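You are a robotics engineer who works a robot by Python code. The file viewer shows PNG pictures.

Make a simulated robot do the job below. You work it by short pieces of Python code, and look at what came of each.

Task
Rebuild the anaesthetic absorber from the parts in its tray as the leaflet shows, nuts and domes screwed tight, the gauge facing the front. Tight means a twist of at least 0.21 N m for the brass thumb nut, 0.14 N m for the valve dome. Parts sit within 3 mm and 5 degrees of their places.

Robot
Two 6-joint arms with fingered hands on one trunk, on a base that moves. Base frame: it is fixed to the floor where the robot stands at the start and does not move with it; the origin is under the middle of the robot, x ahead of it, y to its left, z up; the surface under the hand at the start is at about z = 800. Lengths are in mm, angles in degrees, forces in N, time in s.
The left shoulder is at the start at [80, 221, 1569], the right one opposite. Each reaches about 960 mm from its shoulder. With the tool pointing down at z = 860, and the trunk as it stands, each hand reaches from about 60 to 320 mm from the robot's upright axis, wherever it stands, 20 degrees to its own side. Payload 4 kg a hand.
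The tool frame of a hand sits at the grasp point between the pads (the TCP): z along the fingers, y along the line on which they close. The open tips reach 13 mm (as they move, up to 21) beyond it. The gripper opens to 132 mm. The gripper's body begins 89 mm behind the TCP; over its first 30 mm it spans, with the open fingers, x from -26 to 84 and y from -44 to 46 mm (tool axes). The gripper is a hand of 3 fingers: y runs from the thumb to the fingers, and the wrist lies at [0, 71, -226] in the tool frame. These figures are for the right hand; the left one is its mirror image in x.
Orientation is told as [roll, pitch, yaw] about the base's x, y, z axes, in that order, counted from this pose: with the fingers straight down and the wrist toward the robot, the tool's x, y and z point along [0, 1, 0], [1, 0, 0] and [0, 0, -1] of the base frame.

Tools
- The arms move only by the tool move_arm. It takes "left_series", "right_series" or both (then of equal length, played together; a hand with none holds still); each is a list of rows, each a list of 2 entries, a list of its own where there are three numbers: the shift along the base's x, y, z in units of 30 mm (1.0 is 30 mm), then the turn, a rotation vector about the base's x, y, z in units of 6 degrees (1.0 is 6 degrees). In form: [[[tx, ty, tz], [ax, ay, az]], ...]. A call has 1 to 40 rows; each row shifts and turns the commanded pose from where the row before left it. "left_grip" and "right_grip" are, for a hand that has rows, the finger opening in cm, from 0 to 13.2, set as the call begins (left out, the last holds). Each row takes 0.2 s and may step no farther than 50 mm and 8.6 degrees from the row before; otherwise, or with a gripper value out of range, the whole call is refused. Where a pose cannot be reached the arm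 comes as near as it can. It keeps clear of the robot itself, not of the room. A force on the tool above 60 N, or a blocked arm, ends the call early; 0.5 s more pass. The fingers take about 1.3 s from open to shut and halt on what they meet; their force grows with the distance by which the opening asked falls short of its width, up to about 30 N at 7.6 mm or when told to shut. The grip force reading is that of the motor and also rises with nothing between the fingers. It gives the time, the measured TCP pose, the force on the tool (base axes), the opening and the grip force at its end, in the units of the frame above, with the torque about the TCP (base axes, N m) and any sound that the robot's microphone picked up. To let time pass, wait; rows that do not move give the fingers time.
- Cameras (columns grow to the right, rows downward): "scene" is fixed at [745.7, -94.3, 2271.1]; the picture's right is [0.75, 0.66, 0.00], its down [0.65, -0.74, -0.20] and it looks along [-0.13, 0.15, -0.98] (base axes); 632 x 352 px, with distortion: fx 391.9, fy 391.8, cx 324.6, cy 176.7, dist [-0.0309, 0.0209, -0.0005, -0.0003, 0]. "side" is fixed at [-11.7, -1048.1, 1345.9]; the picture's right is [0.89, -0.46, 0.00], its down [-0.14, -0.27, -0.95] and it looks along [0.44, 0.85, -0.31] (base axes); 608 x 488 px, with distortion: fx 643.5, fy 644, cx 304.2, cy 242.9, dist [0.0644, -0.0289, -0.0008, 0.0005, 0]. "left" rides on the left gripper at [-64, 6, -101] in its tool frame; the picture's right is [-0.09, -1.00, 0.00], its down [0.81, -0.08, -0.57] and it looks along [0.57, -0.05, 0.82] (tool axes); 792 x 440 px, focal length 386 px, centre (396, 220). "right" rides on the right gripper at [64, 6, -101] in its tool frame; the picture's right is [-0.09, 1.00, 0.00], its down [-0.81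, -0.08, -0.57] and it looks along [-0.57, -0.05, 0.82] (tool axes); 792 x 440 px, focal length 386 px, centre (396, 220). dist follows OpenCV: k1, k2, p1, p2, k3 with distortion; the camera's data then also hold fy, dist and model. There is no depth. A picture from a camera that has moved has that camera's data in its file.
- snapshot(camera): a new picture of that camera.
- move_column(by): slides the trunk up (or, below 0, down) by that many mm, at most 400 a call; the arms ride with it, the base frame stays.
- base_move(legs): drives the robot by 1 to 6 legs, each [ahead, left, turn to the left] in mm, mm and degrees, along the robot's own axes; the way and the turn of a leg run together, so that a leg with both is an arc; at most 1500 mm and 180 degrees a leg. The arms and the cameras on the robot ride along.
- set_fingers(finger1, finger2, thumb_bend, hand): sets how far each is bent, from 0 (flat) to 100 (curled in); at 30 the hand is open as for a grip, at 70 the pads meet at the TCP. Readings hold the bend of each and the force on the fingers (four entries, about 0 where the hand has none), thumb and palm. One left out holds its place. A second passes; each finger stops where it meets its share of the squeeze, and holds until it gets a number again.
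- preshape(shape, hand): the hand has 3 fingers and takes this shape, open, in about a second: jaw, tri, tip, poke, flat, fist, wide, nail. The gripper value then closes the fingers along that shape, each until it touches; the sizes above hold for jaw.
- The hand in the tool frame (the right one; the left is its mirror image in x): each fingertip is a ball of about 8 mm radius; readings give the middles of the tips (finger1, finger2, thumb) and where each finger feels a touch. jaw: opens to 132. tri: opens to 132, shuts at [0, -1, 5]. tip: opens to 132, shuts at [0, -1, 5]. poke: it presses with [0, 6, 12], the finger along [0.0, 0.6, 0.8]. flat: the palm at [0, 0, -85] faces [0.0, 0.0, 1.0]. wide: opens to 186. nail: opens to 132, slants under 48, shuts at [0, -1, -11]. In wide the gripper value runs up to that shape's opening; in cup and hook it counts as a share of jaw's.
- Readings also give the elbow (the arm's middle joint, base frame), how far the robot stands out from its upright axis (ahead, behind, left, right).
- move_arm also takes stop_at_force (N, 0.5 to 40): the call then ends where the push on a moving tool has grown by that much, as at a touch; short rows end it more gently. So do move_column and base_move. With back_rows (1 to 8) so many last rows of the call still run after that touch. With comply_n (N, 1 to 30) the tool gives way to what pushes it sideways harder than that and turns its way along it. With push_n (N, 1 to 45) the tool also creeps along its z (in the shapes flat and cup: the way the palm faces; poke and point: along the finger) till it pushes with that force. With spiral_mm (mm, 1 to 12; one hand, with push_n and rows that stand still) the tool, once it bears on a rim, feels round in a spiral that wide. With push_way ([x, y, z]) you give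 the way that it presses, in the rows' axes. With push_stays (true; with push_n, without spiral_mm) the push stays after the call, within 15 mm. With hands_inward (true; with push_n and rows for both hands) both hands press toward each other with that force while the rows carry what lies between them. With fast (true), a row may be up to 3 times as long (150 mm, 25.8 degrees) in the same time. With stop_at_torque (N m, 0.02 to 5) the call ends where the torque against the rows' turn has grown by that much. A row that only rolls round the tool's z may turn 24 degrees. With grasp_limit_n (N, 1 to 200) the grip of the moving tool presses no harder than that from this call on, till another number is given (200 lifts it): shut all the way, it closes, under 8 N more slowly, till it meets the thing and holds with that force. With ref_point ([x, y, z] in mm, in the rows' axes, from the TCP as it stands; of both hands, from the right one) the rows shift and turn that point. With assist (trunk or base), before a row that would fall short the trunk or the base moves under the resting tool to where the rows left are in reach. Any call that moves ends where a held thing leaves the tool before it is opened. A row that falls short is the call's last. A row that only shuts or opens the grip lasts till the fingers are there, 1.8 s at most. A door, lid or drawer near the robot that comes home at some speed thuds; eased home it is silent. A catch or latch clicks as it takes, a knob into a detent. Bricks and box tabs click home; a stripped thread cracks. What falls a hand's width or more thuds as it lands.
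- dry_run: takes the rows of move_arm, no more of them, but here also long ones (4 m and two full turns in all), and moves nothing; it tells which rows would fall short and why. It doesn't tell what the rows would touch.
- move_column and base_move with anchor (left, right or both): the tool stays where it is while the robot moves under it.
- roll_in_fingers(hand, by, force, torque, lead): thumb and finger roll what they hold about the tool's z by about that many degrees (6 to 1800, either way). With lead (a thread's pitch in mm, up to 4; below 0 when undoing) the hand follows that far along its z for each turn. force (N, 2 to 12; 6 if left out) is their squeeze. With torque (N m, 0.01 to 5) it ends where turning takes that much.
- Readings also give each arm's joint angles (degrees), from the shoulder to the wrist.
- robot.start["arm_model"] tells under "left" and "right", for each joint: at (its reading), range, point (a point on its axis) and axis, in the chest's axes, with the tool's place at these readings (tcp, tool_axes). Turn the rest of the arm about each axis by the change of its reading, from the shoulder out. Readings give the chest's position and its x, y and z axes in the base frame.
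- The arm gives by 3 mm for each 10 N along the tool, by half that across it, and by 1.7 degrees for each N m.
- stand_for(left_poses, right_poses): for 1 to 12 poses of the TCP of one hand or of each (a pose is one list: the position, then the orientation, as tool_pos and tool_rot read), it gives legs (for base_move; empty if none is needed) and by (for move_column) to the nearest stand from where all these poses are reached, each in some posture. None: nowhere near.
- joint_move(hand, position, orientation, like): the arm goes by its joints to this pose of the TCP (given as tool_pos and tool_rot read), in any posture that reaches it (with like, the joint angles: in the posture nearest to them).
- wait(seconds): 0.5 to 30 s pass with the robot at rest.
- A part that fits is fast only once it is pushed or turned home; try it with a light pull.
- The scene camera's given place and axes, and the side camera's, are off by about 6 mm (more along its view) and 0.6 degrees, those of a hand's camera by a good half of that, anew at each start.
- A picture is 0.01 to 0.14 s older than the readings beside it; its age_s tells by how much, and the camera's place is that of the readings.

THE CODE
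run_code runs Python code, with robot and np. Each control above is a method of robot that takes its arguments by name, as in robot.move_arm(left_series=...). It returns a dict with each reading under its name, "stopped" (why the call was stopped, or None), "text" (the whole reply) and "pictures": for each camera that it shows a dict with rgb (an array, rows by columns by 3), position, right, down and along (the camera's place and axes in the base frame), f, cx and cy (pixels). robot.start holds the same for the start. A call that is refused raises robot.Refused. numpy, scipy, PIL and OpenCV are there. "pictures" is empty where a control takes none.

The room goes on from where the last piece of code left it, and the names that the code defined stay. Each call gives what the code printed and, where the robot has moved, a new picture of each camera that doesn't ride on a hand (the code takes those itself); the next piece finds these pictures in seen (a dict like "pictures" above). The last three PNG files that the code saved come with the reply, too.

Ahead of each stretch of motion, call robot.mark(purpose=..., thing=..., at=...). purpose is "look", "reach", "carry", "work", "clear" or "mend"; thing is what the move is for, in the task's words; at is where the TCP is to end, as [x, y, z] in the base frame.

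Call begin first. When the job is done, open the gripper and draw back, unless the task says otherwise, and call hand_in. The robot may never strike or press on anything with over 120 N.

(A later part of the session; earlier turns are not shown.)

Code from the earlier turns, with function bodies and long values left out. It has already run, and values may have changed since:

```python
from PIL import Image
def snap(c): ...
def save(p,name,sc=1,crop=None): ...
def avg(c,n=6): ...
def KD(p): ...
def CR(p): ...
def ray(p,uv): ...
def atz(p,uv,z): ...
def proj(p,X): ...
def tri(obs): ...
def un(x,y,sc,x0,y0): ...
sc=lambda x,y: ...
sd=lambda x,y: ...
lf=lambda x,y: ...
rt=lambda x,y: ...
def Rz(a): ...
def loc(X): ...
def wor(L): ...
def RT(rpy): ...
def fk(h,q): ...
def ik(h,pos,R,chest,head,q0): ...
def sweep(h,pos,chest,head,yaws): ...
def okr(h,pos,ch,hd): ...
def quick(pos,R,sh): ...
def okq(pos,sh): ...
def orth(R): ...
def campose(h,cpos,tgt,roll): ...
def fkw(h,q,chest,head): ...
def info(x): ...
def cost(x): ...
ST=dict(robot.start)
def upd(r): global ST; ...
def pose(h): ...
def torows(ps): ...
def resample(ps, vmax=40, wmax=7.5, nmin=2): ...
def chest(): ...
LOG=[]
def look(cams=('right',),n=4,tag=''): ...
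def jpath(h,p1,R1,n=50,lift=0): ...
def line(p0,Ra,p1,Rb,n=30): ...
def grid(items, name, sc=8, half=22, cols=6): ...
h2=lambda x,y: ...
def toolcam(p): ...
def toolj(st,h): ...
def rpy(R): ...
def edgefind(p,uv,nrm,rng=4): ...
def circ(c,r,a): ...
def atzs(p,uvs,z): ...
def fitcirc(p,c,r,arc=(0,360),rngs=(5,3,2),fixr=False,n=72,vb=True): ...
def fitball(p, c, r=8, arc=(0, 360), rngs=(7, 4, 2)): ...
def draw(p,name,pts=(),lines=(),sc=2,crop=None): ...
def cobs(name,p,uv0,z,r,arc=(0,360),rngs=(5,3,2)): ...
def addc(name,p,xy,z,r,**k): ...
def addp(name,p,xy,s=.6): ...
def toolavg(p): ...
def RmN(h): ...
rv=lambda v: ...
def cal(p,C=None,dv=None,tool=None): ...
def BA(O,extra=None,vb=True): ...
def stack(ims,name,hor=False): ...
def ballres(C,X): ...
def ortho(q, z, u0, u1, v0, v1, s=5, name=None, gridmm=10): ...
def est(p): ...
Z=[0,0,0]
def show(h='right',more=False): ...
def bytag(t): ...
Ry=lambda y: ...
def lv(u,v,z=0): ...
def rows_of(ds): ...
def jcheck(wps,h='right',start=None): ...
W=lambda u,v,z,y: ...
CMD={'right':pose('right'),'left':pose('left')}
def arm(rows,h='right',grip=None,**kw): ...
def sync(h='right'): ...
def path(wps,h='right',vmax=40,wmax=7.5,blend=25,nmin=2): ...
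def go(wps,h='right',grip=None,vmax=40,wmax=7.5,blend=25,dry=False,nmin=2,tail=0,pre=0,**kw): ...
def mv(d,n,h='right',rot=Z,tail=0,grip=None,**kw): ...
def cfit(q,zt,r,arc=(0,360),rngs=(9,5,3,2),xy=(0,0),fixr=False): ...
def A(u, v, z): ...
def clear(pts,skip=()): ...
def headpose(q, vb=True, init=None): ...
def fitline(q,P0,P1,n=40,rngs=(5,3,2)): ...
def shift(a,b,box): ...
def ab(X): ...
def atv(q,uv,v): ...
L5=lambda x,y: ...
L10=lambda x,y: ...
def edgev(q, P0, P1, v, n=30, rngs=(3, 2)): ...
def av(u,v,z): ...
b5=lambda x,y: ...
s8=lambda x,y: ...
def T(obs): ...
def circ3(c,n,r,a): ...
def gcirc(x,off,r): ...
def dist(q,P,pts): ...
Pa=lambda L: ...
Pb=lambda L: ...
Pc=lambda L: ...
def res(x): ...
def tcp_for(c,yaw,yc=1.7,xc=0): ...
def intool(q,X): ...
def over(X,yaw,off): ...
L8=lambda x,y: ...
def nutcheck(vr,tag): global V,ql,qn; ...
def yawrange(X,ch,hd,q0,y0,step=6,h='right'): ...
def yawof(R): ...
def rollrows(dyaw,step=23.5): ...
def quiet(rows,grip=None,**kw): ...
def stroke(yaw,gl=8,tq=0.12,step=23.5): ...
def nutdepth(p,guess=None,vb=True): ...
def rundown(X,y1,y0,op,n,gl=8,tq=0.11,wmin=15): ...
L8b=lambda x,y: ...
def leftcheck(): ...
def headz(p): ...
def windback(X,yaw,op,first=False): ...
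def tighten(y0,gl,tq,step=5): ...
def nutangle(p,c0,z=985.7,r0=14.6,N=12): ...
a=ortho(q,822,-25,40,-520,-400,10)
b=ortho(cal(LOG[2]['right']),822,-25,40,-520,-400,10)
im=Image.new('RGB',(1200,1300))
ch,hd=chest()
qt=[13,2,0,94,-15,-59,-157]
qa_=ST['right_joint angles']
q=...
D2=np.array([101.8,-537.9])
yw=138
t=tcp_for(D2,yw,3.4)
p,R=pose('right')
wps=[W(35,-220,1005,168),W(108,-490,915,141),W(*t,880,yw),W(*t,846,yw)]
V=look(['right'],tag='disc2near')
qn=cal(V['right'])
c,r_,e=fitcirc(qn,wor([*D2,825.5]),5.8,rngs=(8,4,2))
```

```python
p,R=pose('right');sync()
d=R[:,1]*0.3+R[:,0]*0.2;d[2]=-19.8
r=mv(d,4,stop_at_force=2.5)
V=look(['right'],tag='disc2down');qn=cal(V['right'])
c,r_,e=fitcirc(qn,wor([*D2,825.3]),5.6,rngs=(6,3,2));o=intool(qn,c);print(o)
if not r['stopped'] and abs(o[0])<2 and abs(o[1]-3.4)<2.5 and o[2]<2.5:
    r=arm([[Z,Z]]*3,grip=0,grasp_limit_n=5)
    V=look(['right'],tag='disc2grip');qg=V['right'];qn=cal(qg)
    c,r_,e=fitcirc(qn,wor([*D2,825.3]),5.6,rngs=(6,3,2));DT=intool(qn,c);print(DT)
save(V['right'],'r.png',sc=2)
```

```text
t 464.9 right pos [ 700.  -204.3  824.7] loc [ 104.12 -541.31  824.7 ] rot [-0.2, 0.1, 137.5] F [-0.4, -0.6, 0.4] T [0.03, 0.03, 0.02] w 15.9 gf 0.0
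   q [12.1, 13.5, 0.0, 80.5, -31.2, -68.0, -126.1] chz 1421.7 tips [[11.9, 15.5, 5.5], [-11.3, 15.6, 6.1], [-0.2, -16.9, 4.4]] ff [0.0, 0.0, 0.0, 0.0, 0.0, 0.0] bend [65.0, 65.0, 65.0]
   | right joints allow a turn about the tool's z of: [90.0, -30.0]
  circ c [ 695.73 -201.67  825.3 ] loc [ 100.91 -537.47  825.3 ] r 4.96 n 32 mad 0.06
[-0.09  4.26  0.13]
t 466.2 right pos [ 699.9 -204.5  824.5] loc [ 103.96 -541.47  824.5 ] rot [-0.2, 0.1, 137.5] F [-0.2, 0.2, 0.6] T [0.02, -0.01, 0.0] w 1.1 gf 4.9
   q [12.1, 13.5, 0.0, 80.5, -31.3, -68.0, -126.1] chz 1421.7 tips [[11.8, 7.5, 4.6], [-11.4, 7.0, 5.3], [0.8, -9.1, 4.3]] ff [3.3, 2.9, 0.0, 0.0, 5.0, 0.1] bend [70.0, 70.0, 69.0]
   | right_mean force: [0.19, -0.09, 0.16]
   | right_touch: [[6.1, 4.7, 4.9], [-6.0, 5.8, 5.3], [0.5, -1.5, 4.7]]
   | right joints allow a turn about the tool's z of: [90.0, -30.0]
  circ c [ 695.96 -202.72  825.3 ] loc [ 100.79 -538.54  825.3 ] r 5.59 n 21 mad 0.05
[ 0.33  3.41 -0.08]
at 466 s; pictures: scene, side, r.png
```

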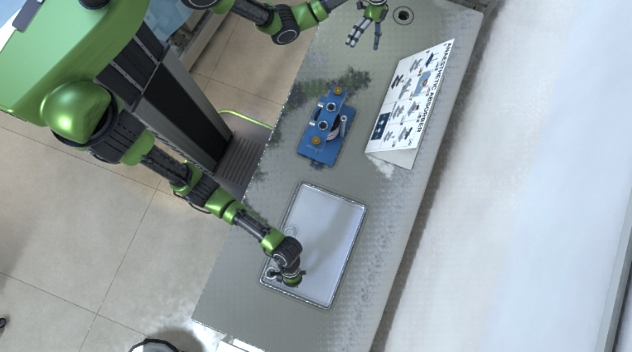

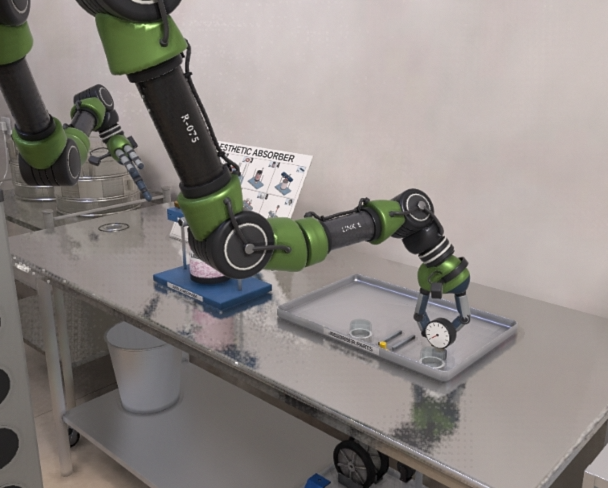

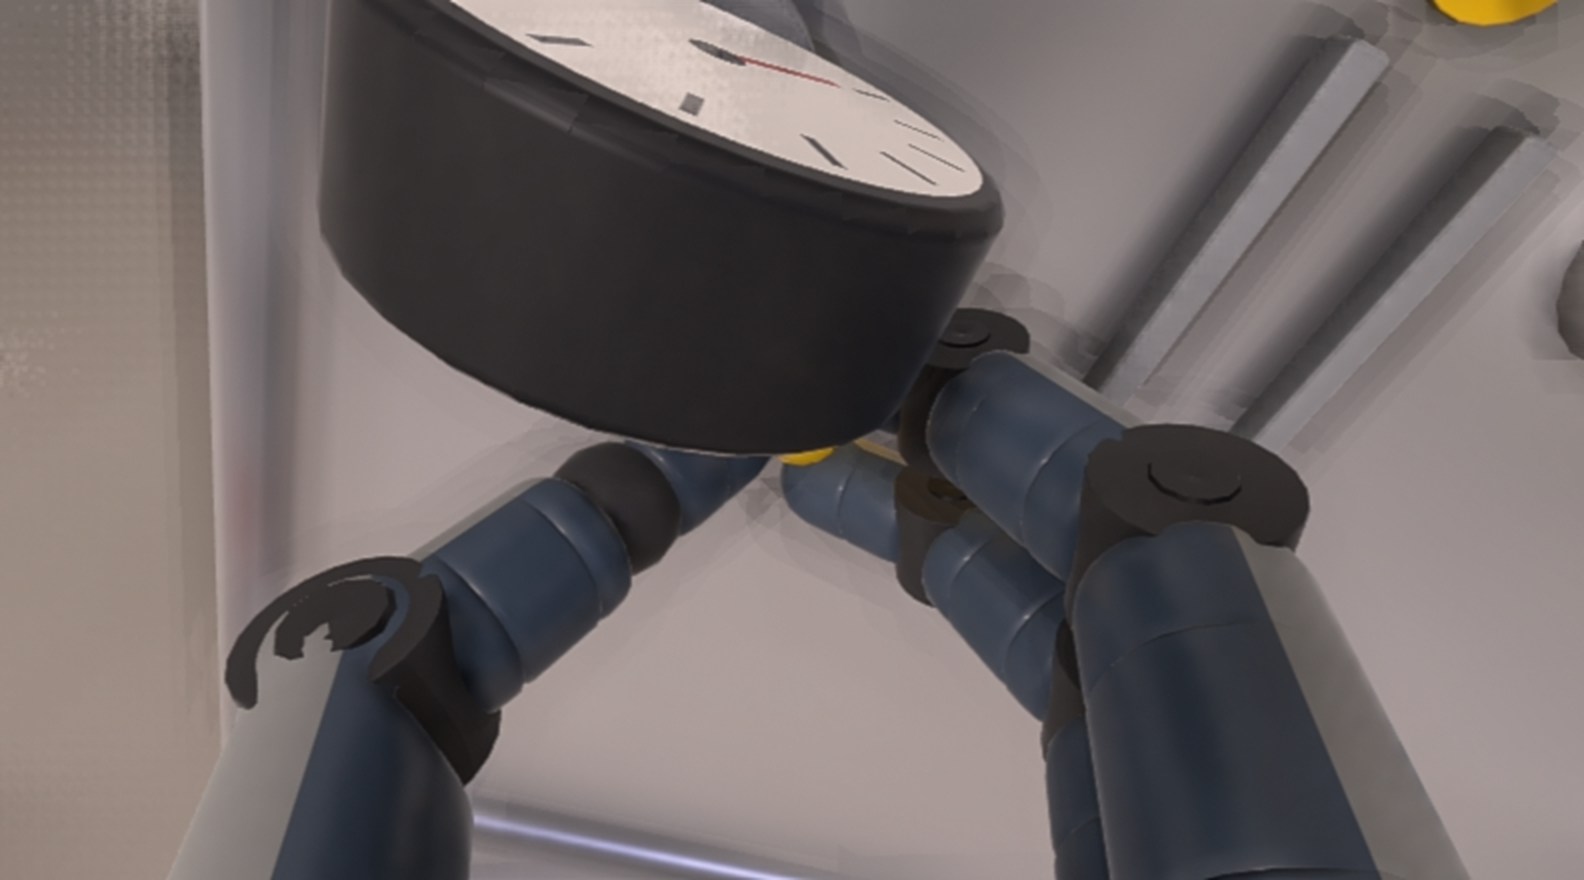

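```python
DB=np.array([0.2,3.4,20.4]);SR=(-0.6,-37.6);SL=(-0.6,36.2)
tgt=over(A(*SR,979.5+5),182,DB);p,R=pose('right')
robot.mark(purpose='carry',thing='yellow valve disc',at=(tgt[0]-[0,0,10]).round().tolist())
wps=[(p+lv(2,2,62),R),W(25,-200,1020,170),(tgt[0]+[0,0,12]+av(0,-14,0),tgt[1]),tgt]
jcheck(wps)
rows=rows_of([[0,0,5]]);CMD['right']=(CMD['right'][0]+[0,0,5],CMD['right'][1]);rows+=path(wps,'right',42,8,16,2);CMD['right']=(CMD['right'][0]-[0,0,5],CMD['right'][1])
r=arm(rows)
V=look(['right','left'],tag='disc2over');qn=cal(V['right']);ql=cal(V['left'])
save(V['right'],'r.png',sc=2);draw(V['left'],'l.png',sc=8,crop=(150,60,290,170))
```

```text
[ 106. -539.  886.] [ -0.   0. 138.] q [  12.   15.    0.   88.  -30.  -76. -131.] err 0.0 maxj6 76 elbow [-263. -407. 1070.] wrist [  71. -478. 1112.]
[  25. -200. 1020.] [  0.   0. 170.] q [ -31.   13.    0.  115.  -34. -102. -136.] err 0.0 maxj6 102 elbow [-289. -317. 1066.] wrist [ -37. -166. 1246.]
[   3.  -50. 1017.] [   0.    0. -178.] q [ -47.   22.    0.  101.  -35. -100. -131.] err 0.0 maxj6 102 elbow [-275. -254. 1088.] wrist [ -64.  -30. 1243.]
[   3.  -36. 1005.] [   0.    0. -178.] q [ -48.   22.    0.   98.  -36.  -99. -128.] err 0.0 maxj6 100 elbow [-275. -249. 1090.] wrist [ -64.  -16. 1231.]
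t 470.4 right pos [ 445.1  244.  1003.2] loc [   4.64  -35.3  1003.2 ] rot [-0.1, 0.0, -178.2] F [0.1, 0.5, 0.0] T [0.0, -0.02, -0.02] w 0.4 gf 5.3
   q [-48.4, 21.8, 0.0, 99.1, -36.0, -98.9, -128.1] chz 1421.0 tips [[11.8, 7.5, 4.6], [-11.4, 7.0, 5.3], [0.8, -9.1, 4.3]] ff [3.5, 3.2, 0.0, 0.1, 4.8, 0.0] bend [70.0, 70.0, 69.0]
   | right_touch: [[6.1, 5.3, 4.6], [-6.5, 4.8, 5.0], [-0.3, -2.1, 4.2]]
   | right joints allow a turn about the tool's z of: [30.0, -50.0]
at 470 s; pictures: scene, side, r.png, l.png
```

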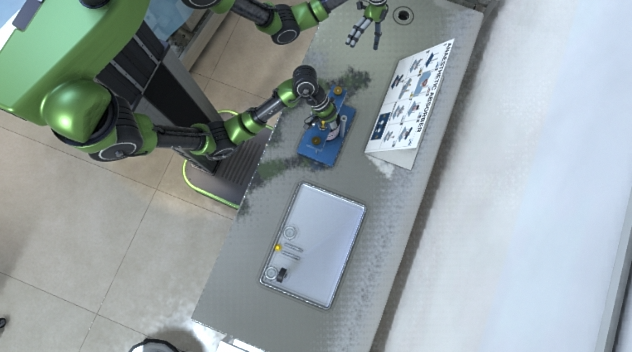

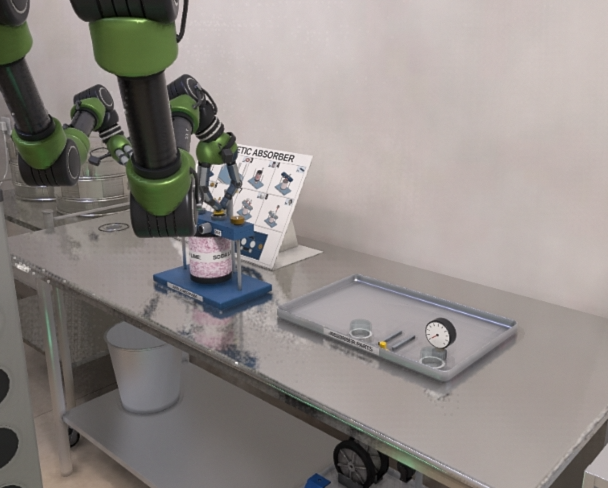

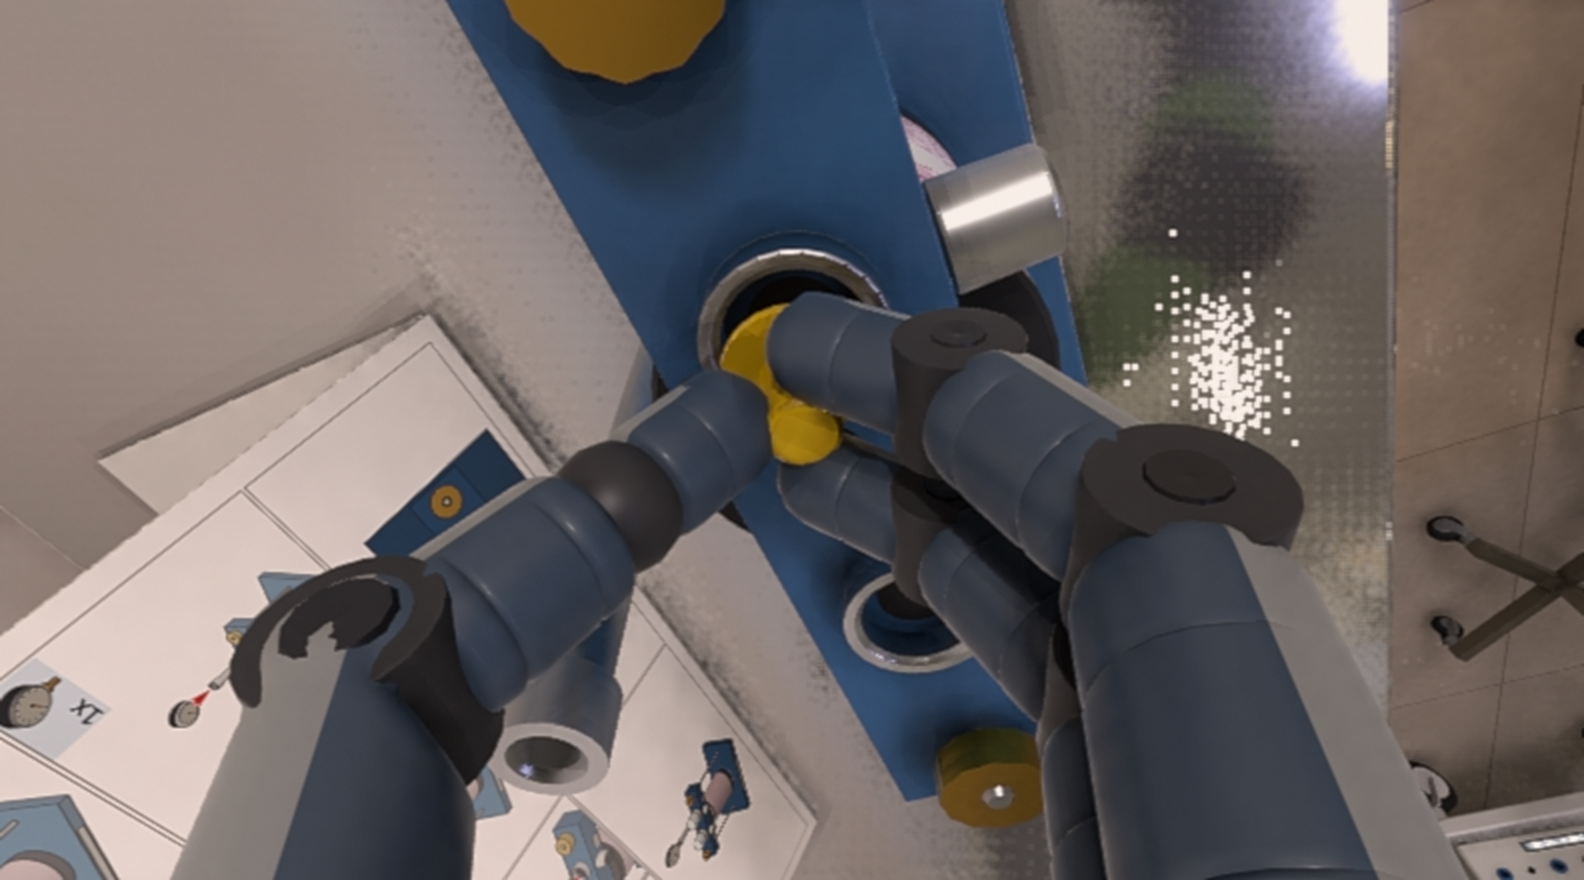

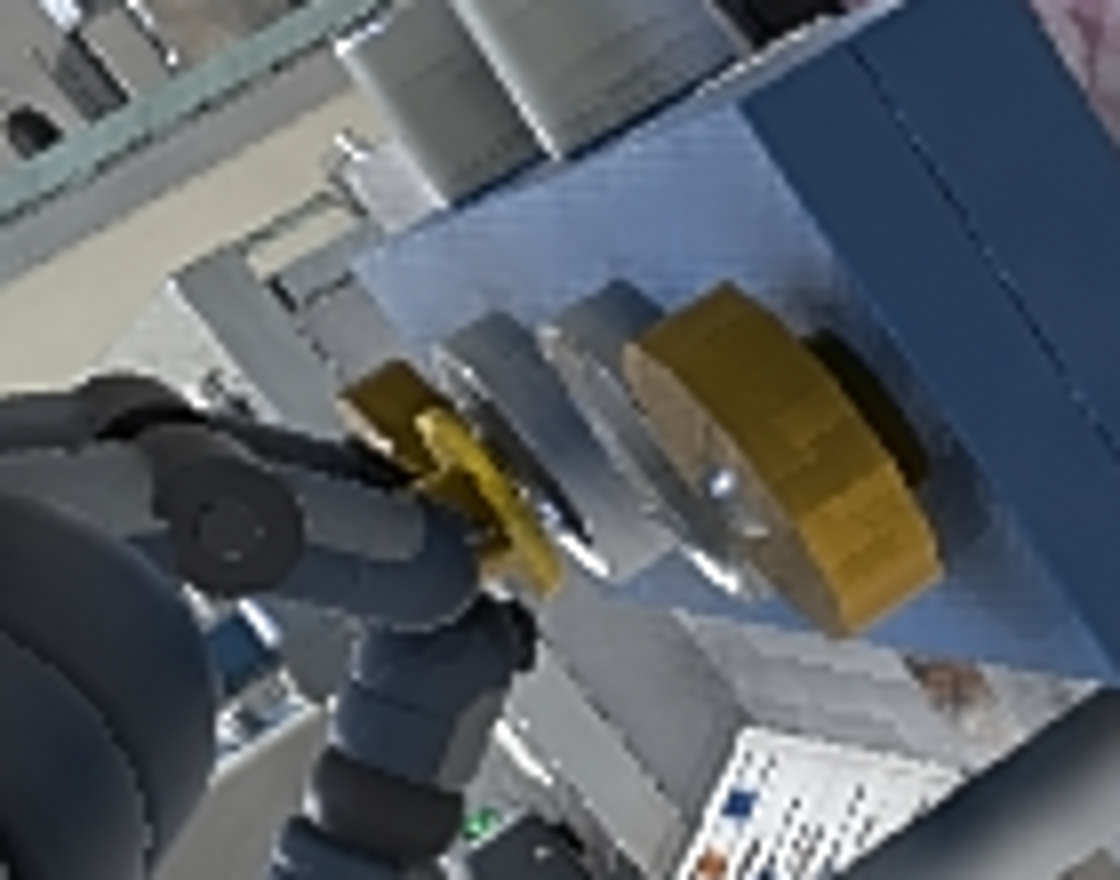

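```python
for n,xy in [('fl f',(428,410)),('fl b',(557,592)),('rim f',(438,350)),('rim b',(612,583))]: print(n,atv(ql,L8(*xy),-37.6).round(1))
t,R=qn['T']
def toolarc(q,a0,a1): # arc given in tool angles (0=+x,90=+y) -> world angles
    R=q['T'][1];b=np.degrees(np.arctan2(R[1,0],R[0,0]));return (b-a1,b-a0)
c,r_,e1=fitcirc(qn,A(*SR,979.5),16.9,arc=toolarc(qn,-100,40),rngs=(5,3,2),fixr=True);cs=ab(c);print('seat',cs)
c,r_,e2=fitcirc(qn,t+R@[0.2,3.4,18.3],12.5,arc=toolarc(qn,-95,-20),rngs=(4,3,2),fixr=True);print('flange',ab(c),intool(qn,c))
c,r_,e3=fitcirc(qn,t+R@[0.2,3.4,0],5.8,arc=toolarc(qn,90,270),rngs=(4,3,2),fixr=True);print('stem',ab(c),intool(qn,c))
draw(V['right'],'r.png',pts=[e1,e2,e3],sc=10,crop=(335,105,460,245))
```

```text
fl f [-12.7 -37.6 983.3]
fl b [ 12.5 -37.6 984.5]
rim f [-17.7 -37.6 978. ]
rim b [ 15.1 -37.6 978.4]
  circ c [441.21 241.73 979.5 ] loc [  0.23 -36.21 979.5 ] r 16.90 n 28 mad 0.07
seat [ -0.37 -38.51 979.5 ]
  circ c [441.61 243.98 985.33] loc [  1.32 -34.21 985.33] r 12.50 n 12 mad 0.01
flange [  0.74 -36.51 985.33] [ 0.15  2.72 18.3 ]
  circ c [ 440.97  243.56 1003.63] loc [   0.59  -34.4  1003.63] r 5.80 n 27 mad 0.07
stem [  -0.    -36.7  1003.63] [ 0.52  3.37 -0.  ]
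at 470 s; pictures: r.png
```

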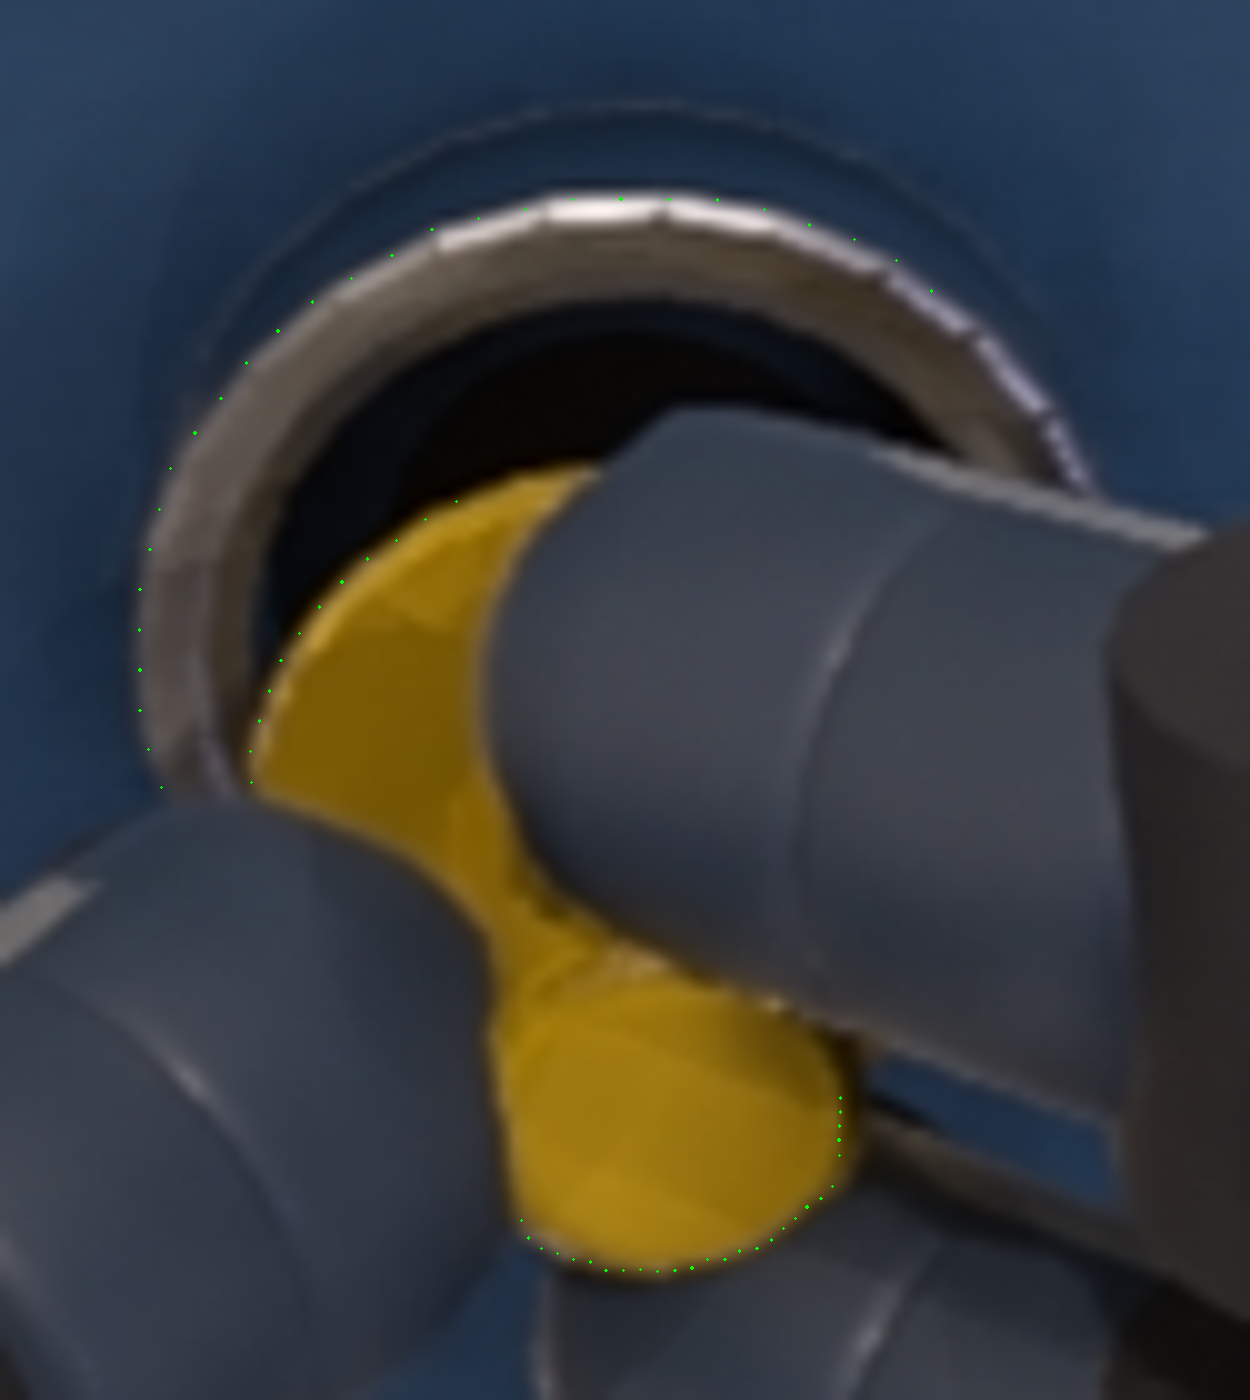

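```python
sync()
r=arm(rows_of([av(-0.9,-1.3,-2.0),[0,0,-2],[0,0,-2],[0,0,-1.5],[0,0,-1.0]]),stop_at_force=2.0)
V=look(['right','left'],tag='disc2in');qn=cal(V['right']);ql=cal(V['left']);t,R=qn['T']
c,r_,e1=fitcirc(qn,A(*SR,979.5),16.9,arc=toolarc(qn,-90,20),rngs=(5,3,2),fixr=True);cs=ab(c);print('seat',cs)
c,r_,e3=fitcirc(qn,t+R@[0.2,3.4,0],5.8,arc=toolarc(qn,90,270),rngs=(4,3,2),fixr=True);print('stem',ab(c),intool(qn,c))
draw(V['right'],'r.png',pts=[e1,e3],sc=8,crop=(335,105,460,245));draw(V['left'],'l.png',sc=8,crop=(150,60,290,170))
```

```text
t 471.7 right pos [444.9 241.3 997.7] loc [  3.59 -37.79 997.7 ] rot [-0.1, 0.0, -178.2] F [0.7, -0.1, 0.3] T [0.03, 0.03, -0.01] w 0.4 gf 4.8
   q [-48.3, 21.0, 0.0, 99.1, -35.8, -98.2, -127.6] chz 1421.0 tips [[11.8, 7.5, 4.6], [-11.4, 7.0, 5.3], [0.8, -9.1, 4.3]] ff [3.5, 3.2, 0.0, 0.0, 4.8, 0.1] bend [70.0, 70.0, 69.0]
   | right_touch: [[6.1, 4.9, 5.0], [-5.4, 4.6, 5.2], [-0.4, -1.7, 4.4]]
   | right joints allow a turn about the tool's z of: [30.0, -50.0]
  circ c [439.46 241.82 979.5 ] loc [ -1.4  -35.57 979.5 ] r 16.90 n 13 mad 0.05
seat [ -2.   -37.86 979.5 ]
  circ c [440.97 239.99 997.62] loc [ -0.55 -37.79 997.62] r 5.80 n 27 mad 0.06
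stem [ -1.16 -40.08 997.62] [ 0.52  3.39 -0.  ]
at 472 s; pictures: scene, side, r.png, l.png
```

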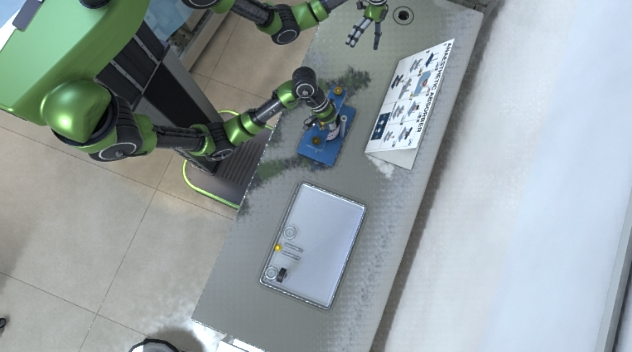

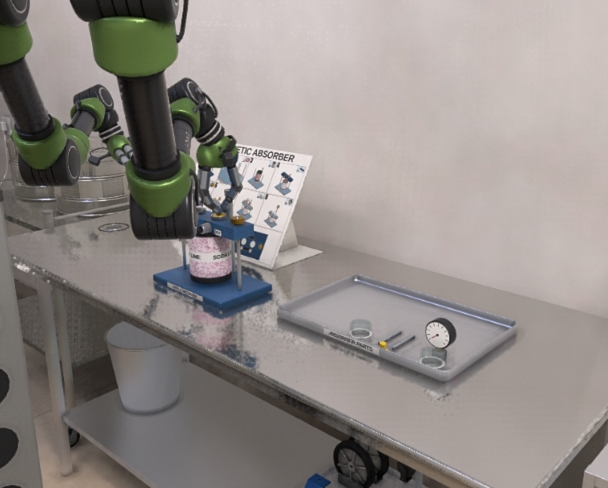

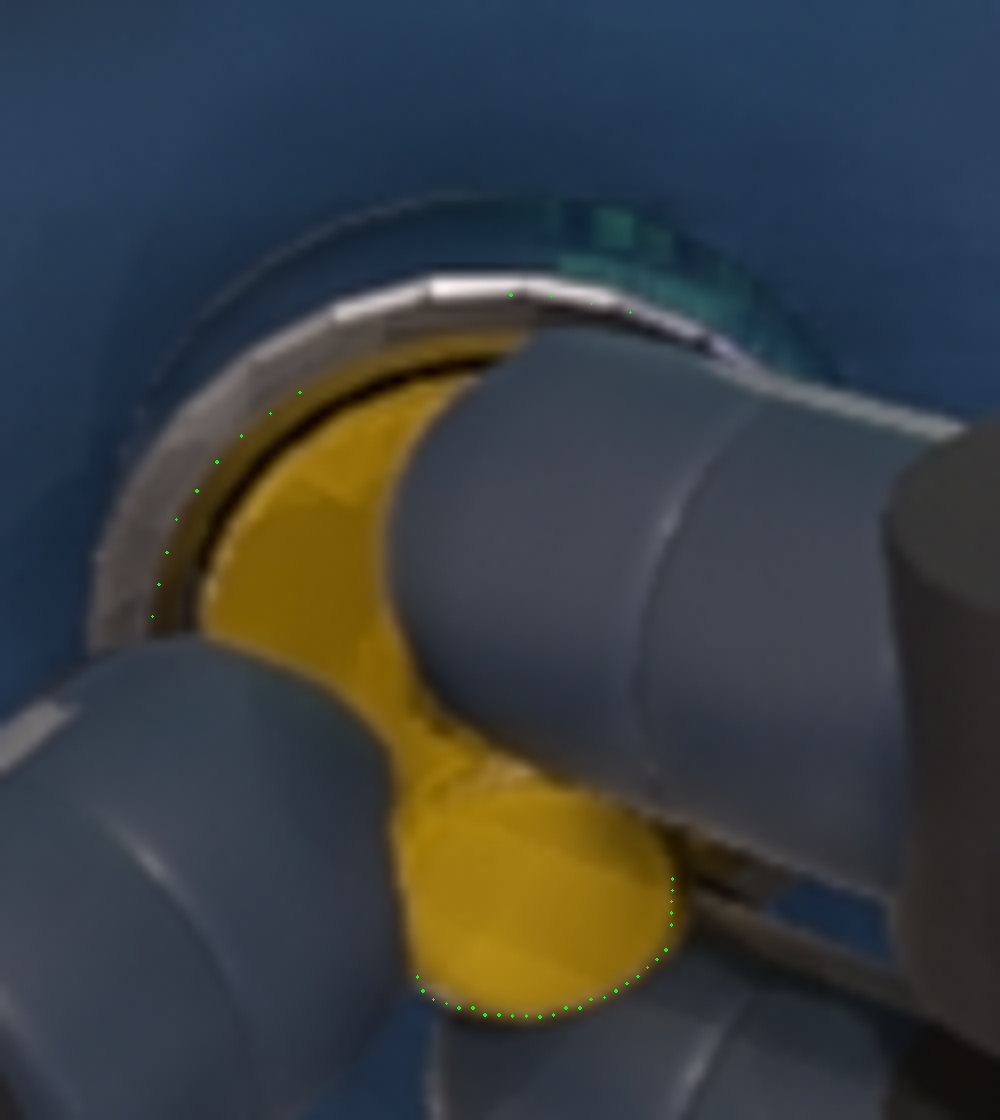

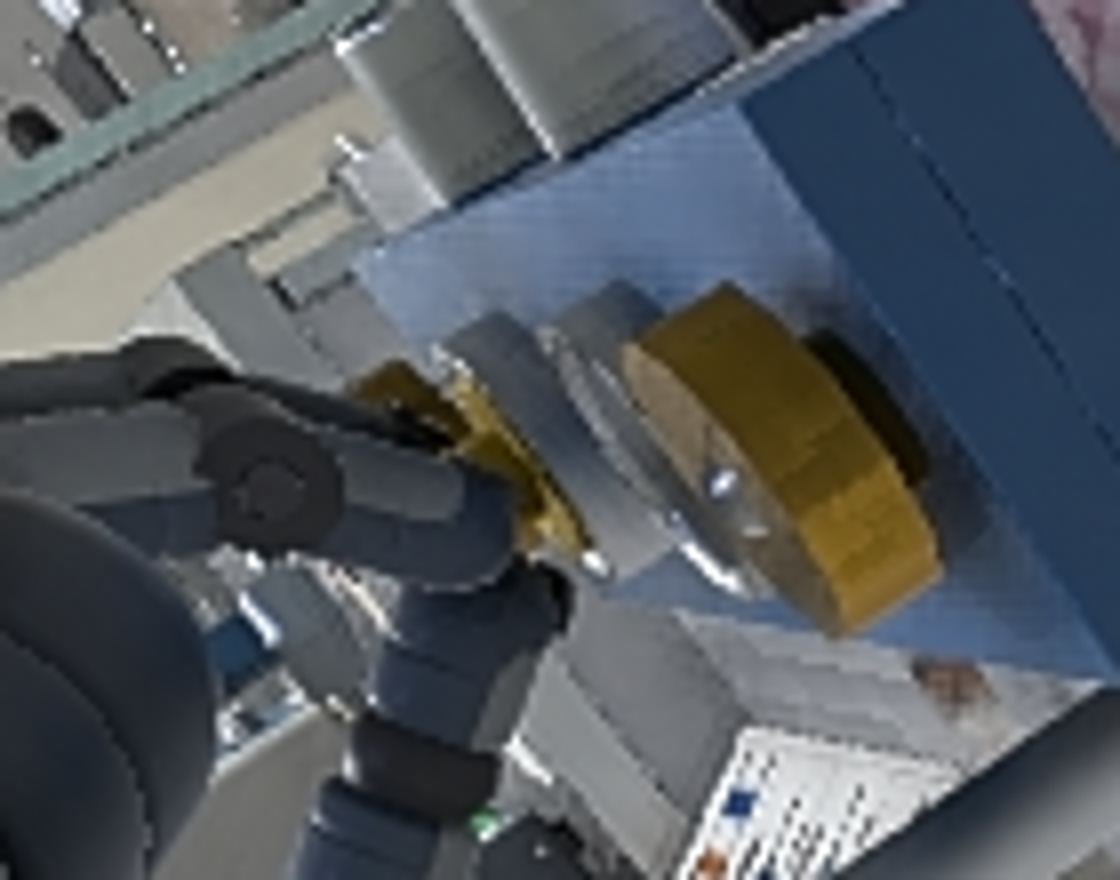

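```python
r=arm(rows_of([av(0,0.2,-1.4),[0,0,-1.3],[0,0,-1.2]]),stop_at_force=2.0)
V=look(['right','left'],tag='disc2in2');qn=cal(V['right']);t,R=qn['T']
c,r_,e3=fitcirc(qn,t+R@[0.2,3.4,0],5.8,arc=toolarc(qn,90,270),rngs=(4,3,2),fixr=True);print('stem',ab(c),intool(qn,c))
draw(V['right'],'r.png',pts=[e3],sc=8,crop=(335,105,460,245));draw(V['left'],'l.png',sc=8,crop=(150,60,290,170))
```

```text
t 472.7 right pos [444.8 242.2 990.5] loc [  3.78 -36.91 990.5 ] rot [-0.1, 0.0, -178.2] F [-1.0, 0.4, 0.7] T [-0.01, -0.02, -0.01] w 0.3 gf 5.5
   q [-48.3, 20.8, 0.0, 98.6, -35.8, -97.7, -127.2] chz 1421.0 tips [[11.6, 3.6, 3.6], [-12.1, 3.9, 4.3], [0.3, -4.9, 1.1]] ff [0.1, 0.0, 0.1, 0.0, 0.4, 0.0] bend [72.0, 72.0, 73.0]
   | right_touch: [-, -, [0.1, 0.2, 2.8]]
   | right joints allow a turn about the tool's z of: [30.0, -50.0]
  circ c [440.44 241.18 991.6 ] loc [ -0.67 -36.49 991.6 ] r 5.80 n 14 mad 0.09
stem [ -1.28 -38.78 991.6 ] [ 0.84  4.13 -0.  ]
at 473 s; pictures: scene, side, r.png, l.png
```

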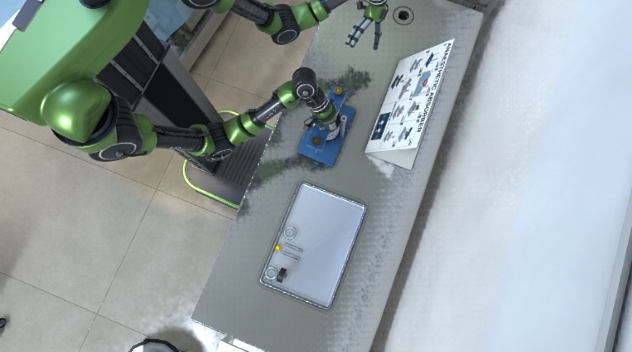

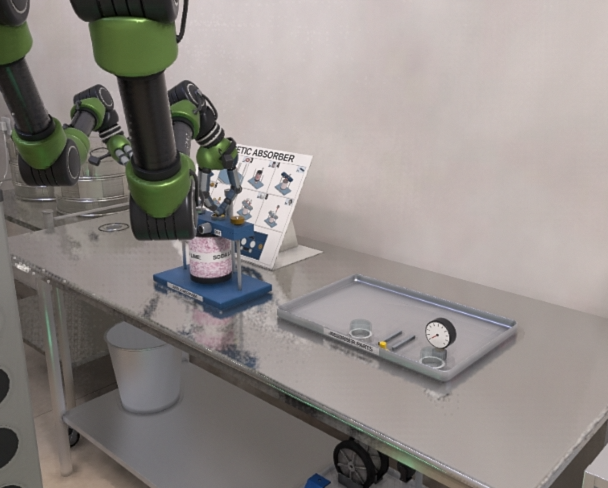

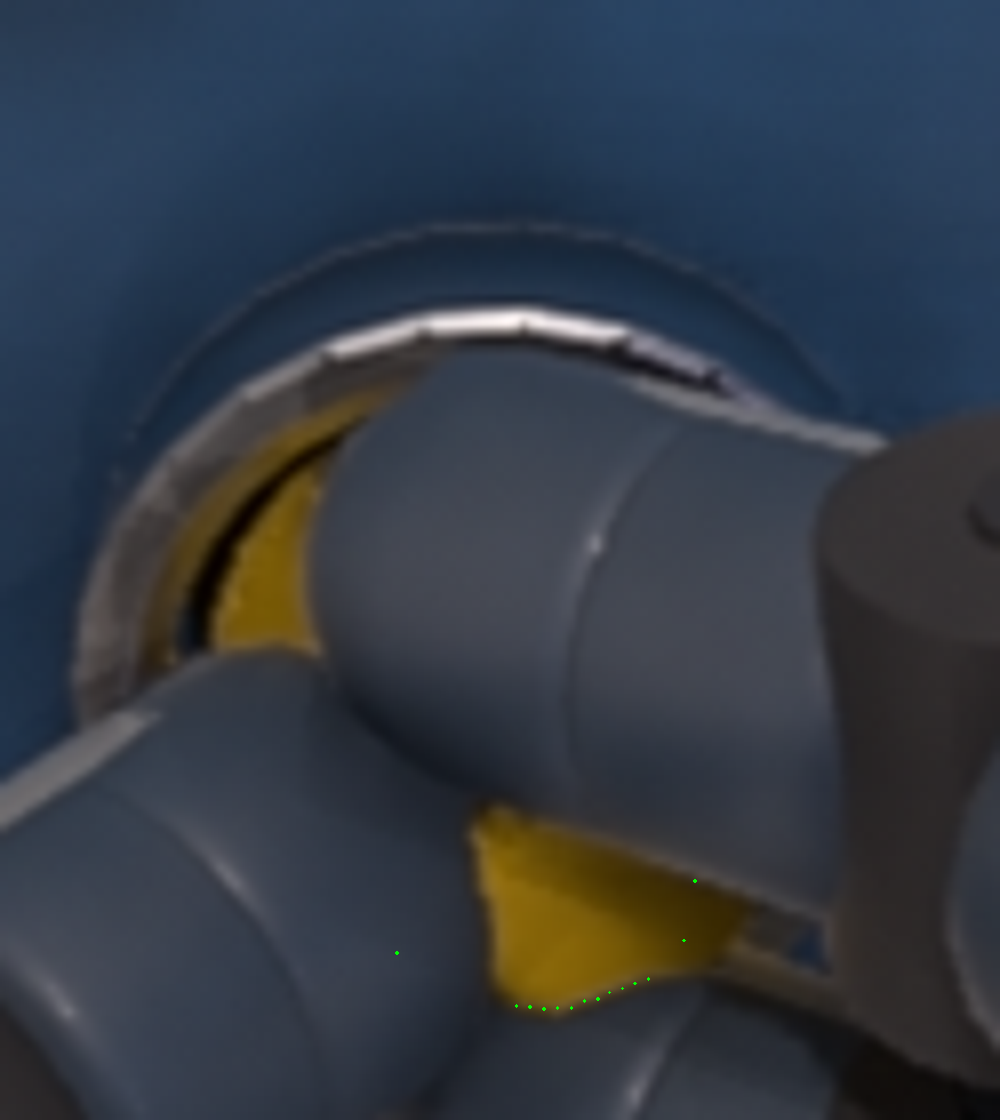

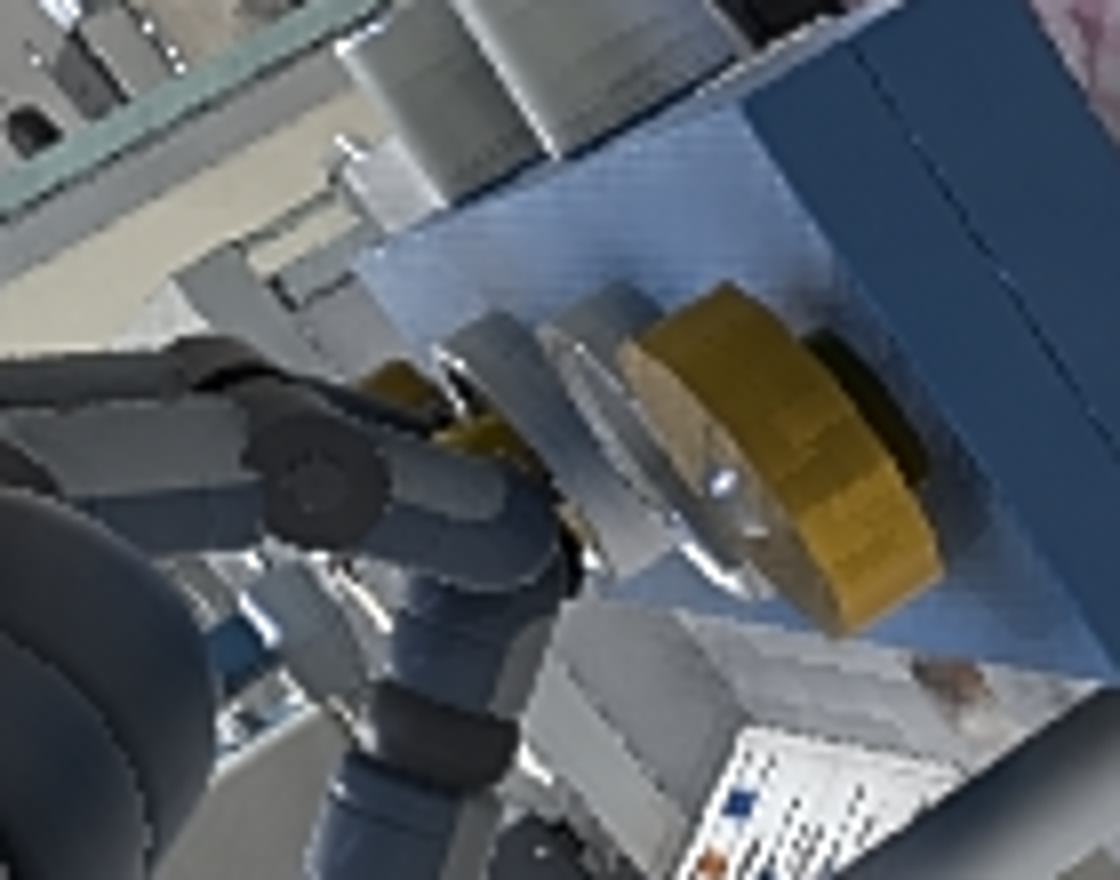

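```python
robot.mark(purpose='clear',thing='yellow valve disc',at=(pose('right')[0]+[0,0,25]).round().tolist())
sync()
r=arm(rows_of([av(0.5,0,3),av(0.5,0,6),av(0,0,8),av(0,0,8)]))
V=look(['right','left'],tag='disc2rel');qn=cal(V['right']);t,R=qn['T']
draw(V['right'],'r.png',sc=8,crop=(335,85,460,245));draw(V['left'],'l.png',sc=8,crop=(150,60,290,170))
```

```text
t 474.0 right pos [ 445.5  243.4 1017.1] loc [   4.83  -35.99 1017.1 ] rot [-0.1, 0.0, -178.2] F [1.5, 0.0, 0.1] T [0.01, -0.03, -0.01] w 0.3 gf 4.5
   q [-48.3, 22.6, 0.0, 100.4, -36.1, -100.5, -129.4] chz 1421.0 tips [[11.6, 3.6, 3.6], [-11.5, 3.1, 4.3], [0.0, -4.1, 2.0]] ff [0.0, 0.0, 0.0, 0.0, 0.0, 0.1] bend [72.0, 72.0, 73.0]
   | right joints allow a turn about the tool's z of: [30.0, -50.0]
at 474 s; pictures: scene, side, r.png, l.png
```

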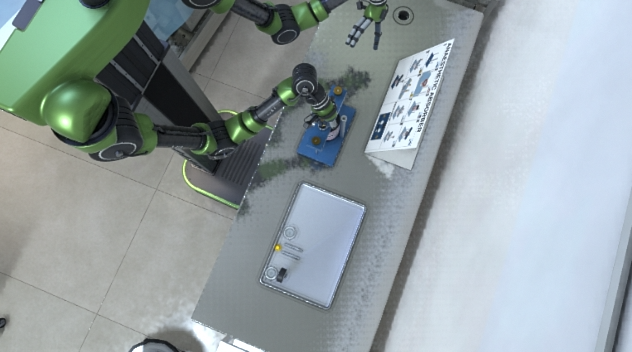

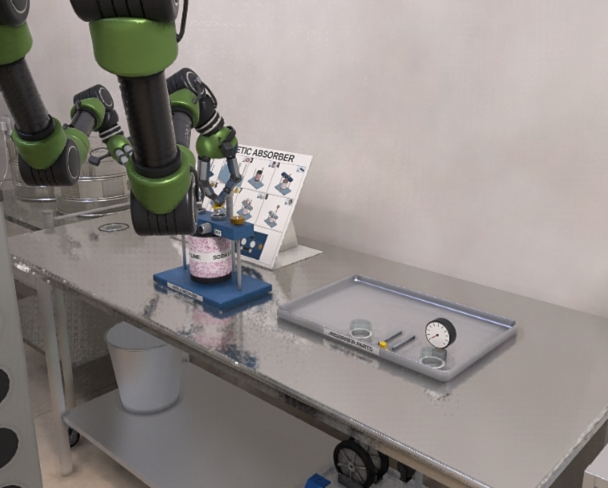

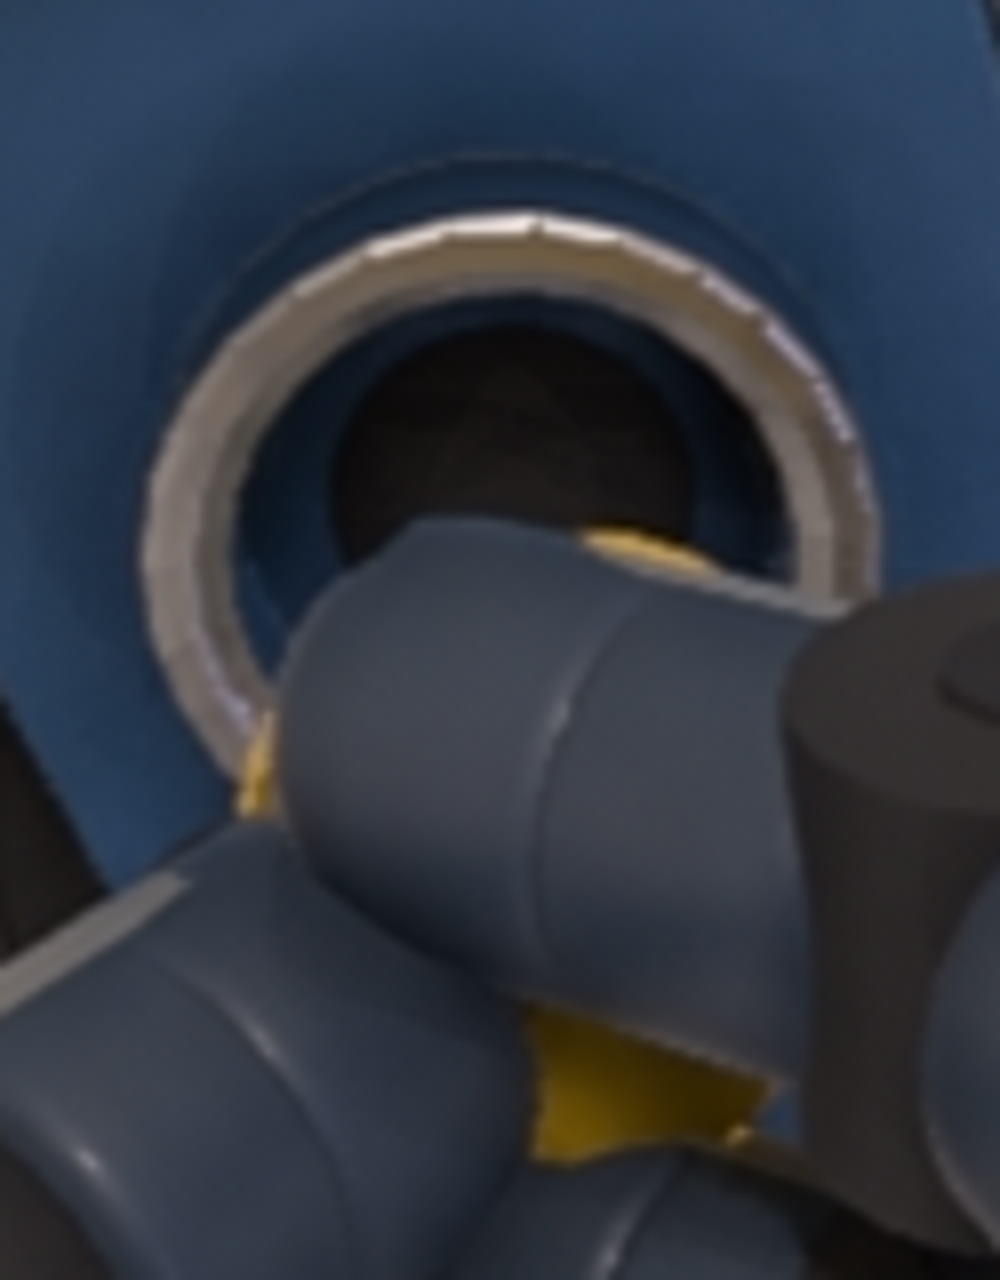

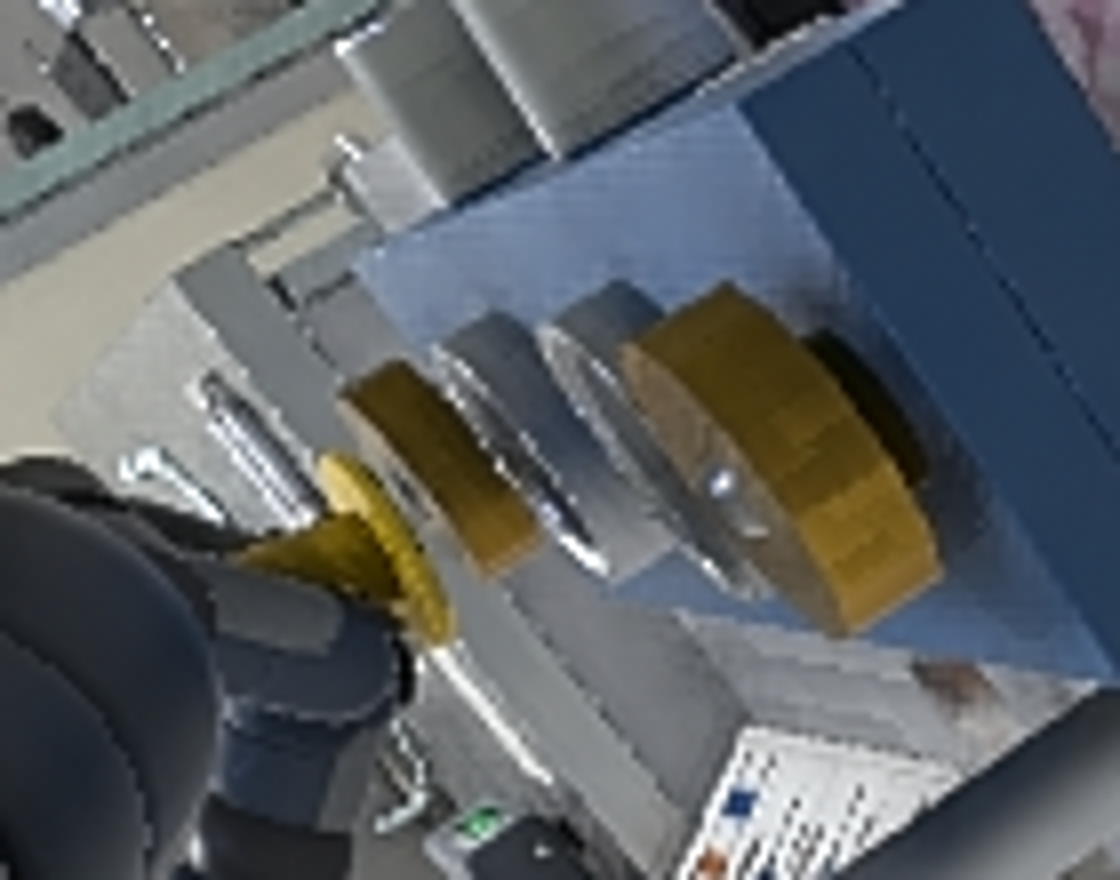

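```python
V=look(['right','left','side'],n=8,tag='disc2hang');qn=cal(V['right']);ql=cal(V['left']);t,R=qn['T']
draw(V['left'],'l.png',sc=20,crop=(160,105,220,165));draw(V['right'],'r.png',sc=10,crop=(345,135,465,255));draw(V['side'],'s.png',sc=25,crop=(198,188,238,228))
for n,xy in [('fl f',(325,457)),('fl b',(450,645)),('stem front top',(232,558)),('stem front base',(350,512)),('stem back base',(402,598))]:
    X=atv(ql,L8(*xy),-38.3);print(n,X.round(1),intool(qn,A(*X)).round(1))
print(ab(t))
```

```text
fl f [-14.1 -38.3 996.4] [ 5.2 17.  20.6]
fl b [ 11.  -38.3 998.9] [-2.2 -7.1 18.2]
stem front top [ -10.2  -38.3 1012.3] [ 4.  13.2  4.7]
stem front base [ -7.6 -38.3 998.2] [ 3.3 10.7 18.8]
stem back base [  3.6 -38.3 999.8] [ 0.   0.1 17.2]
[   3.63  -38.33 1017.03]
at 474 s; pictures: l.png, r.png, s.png
```

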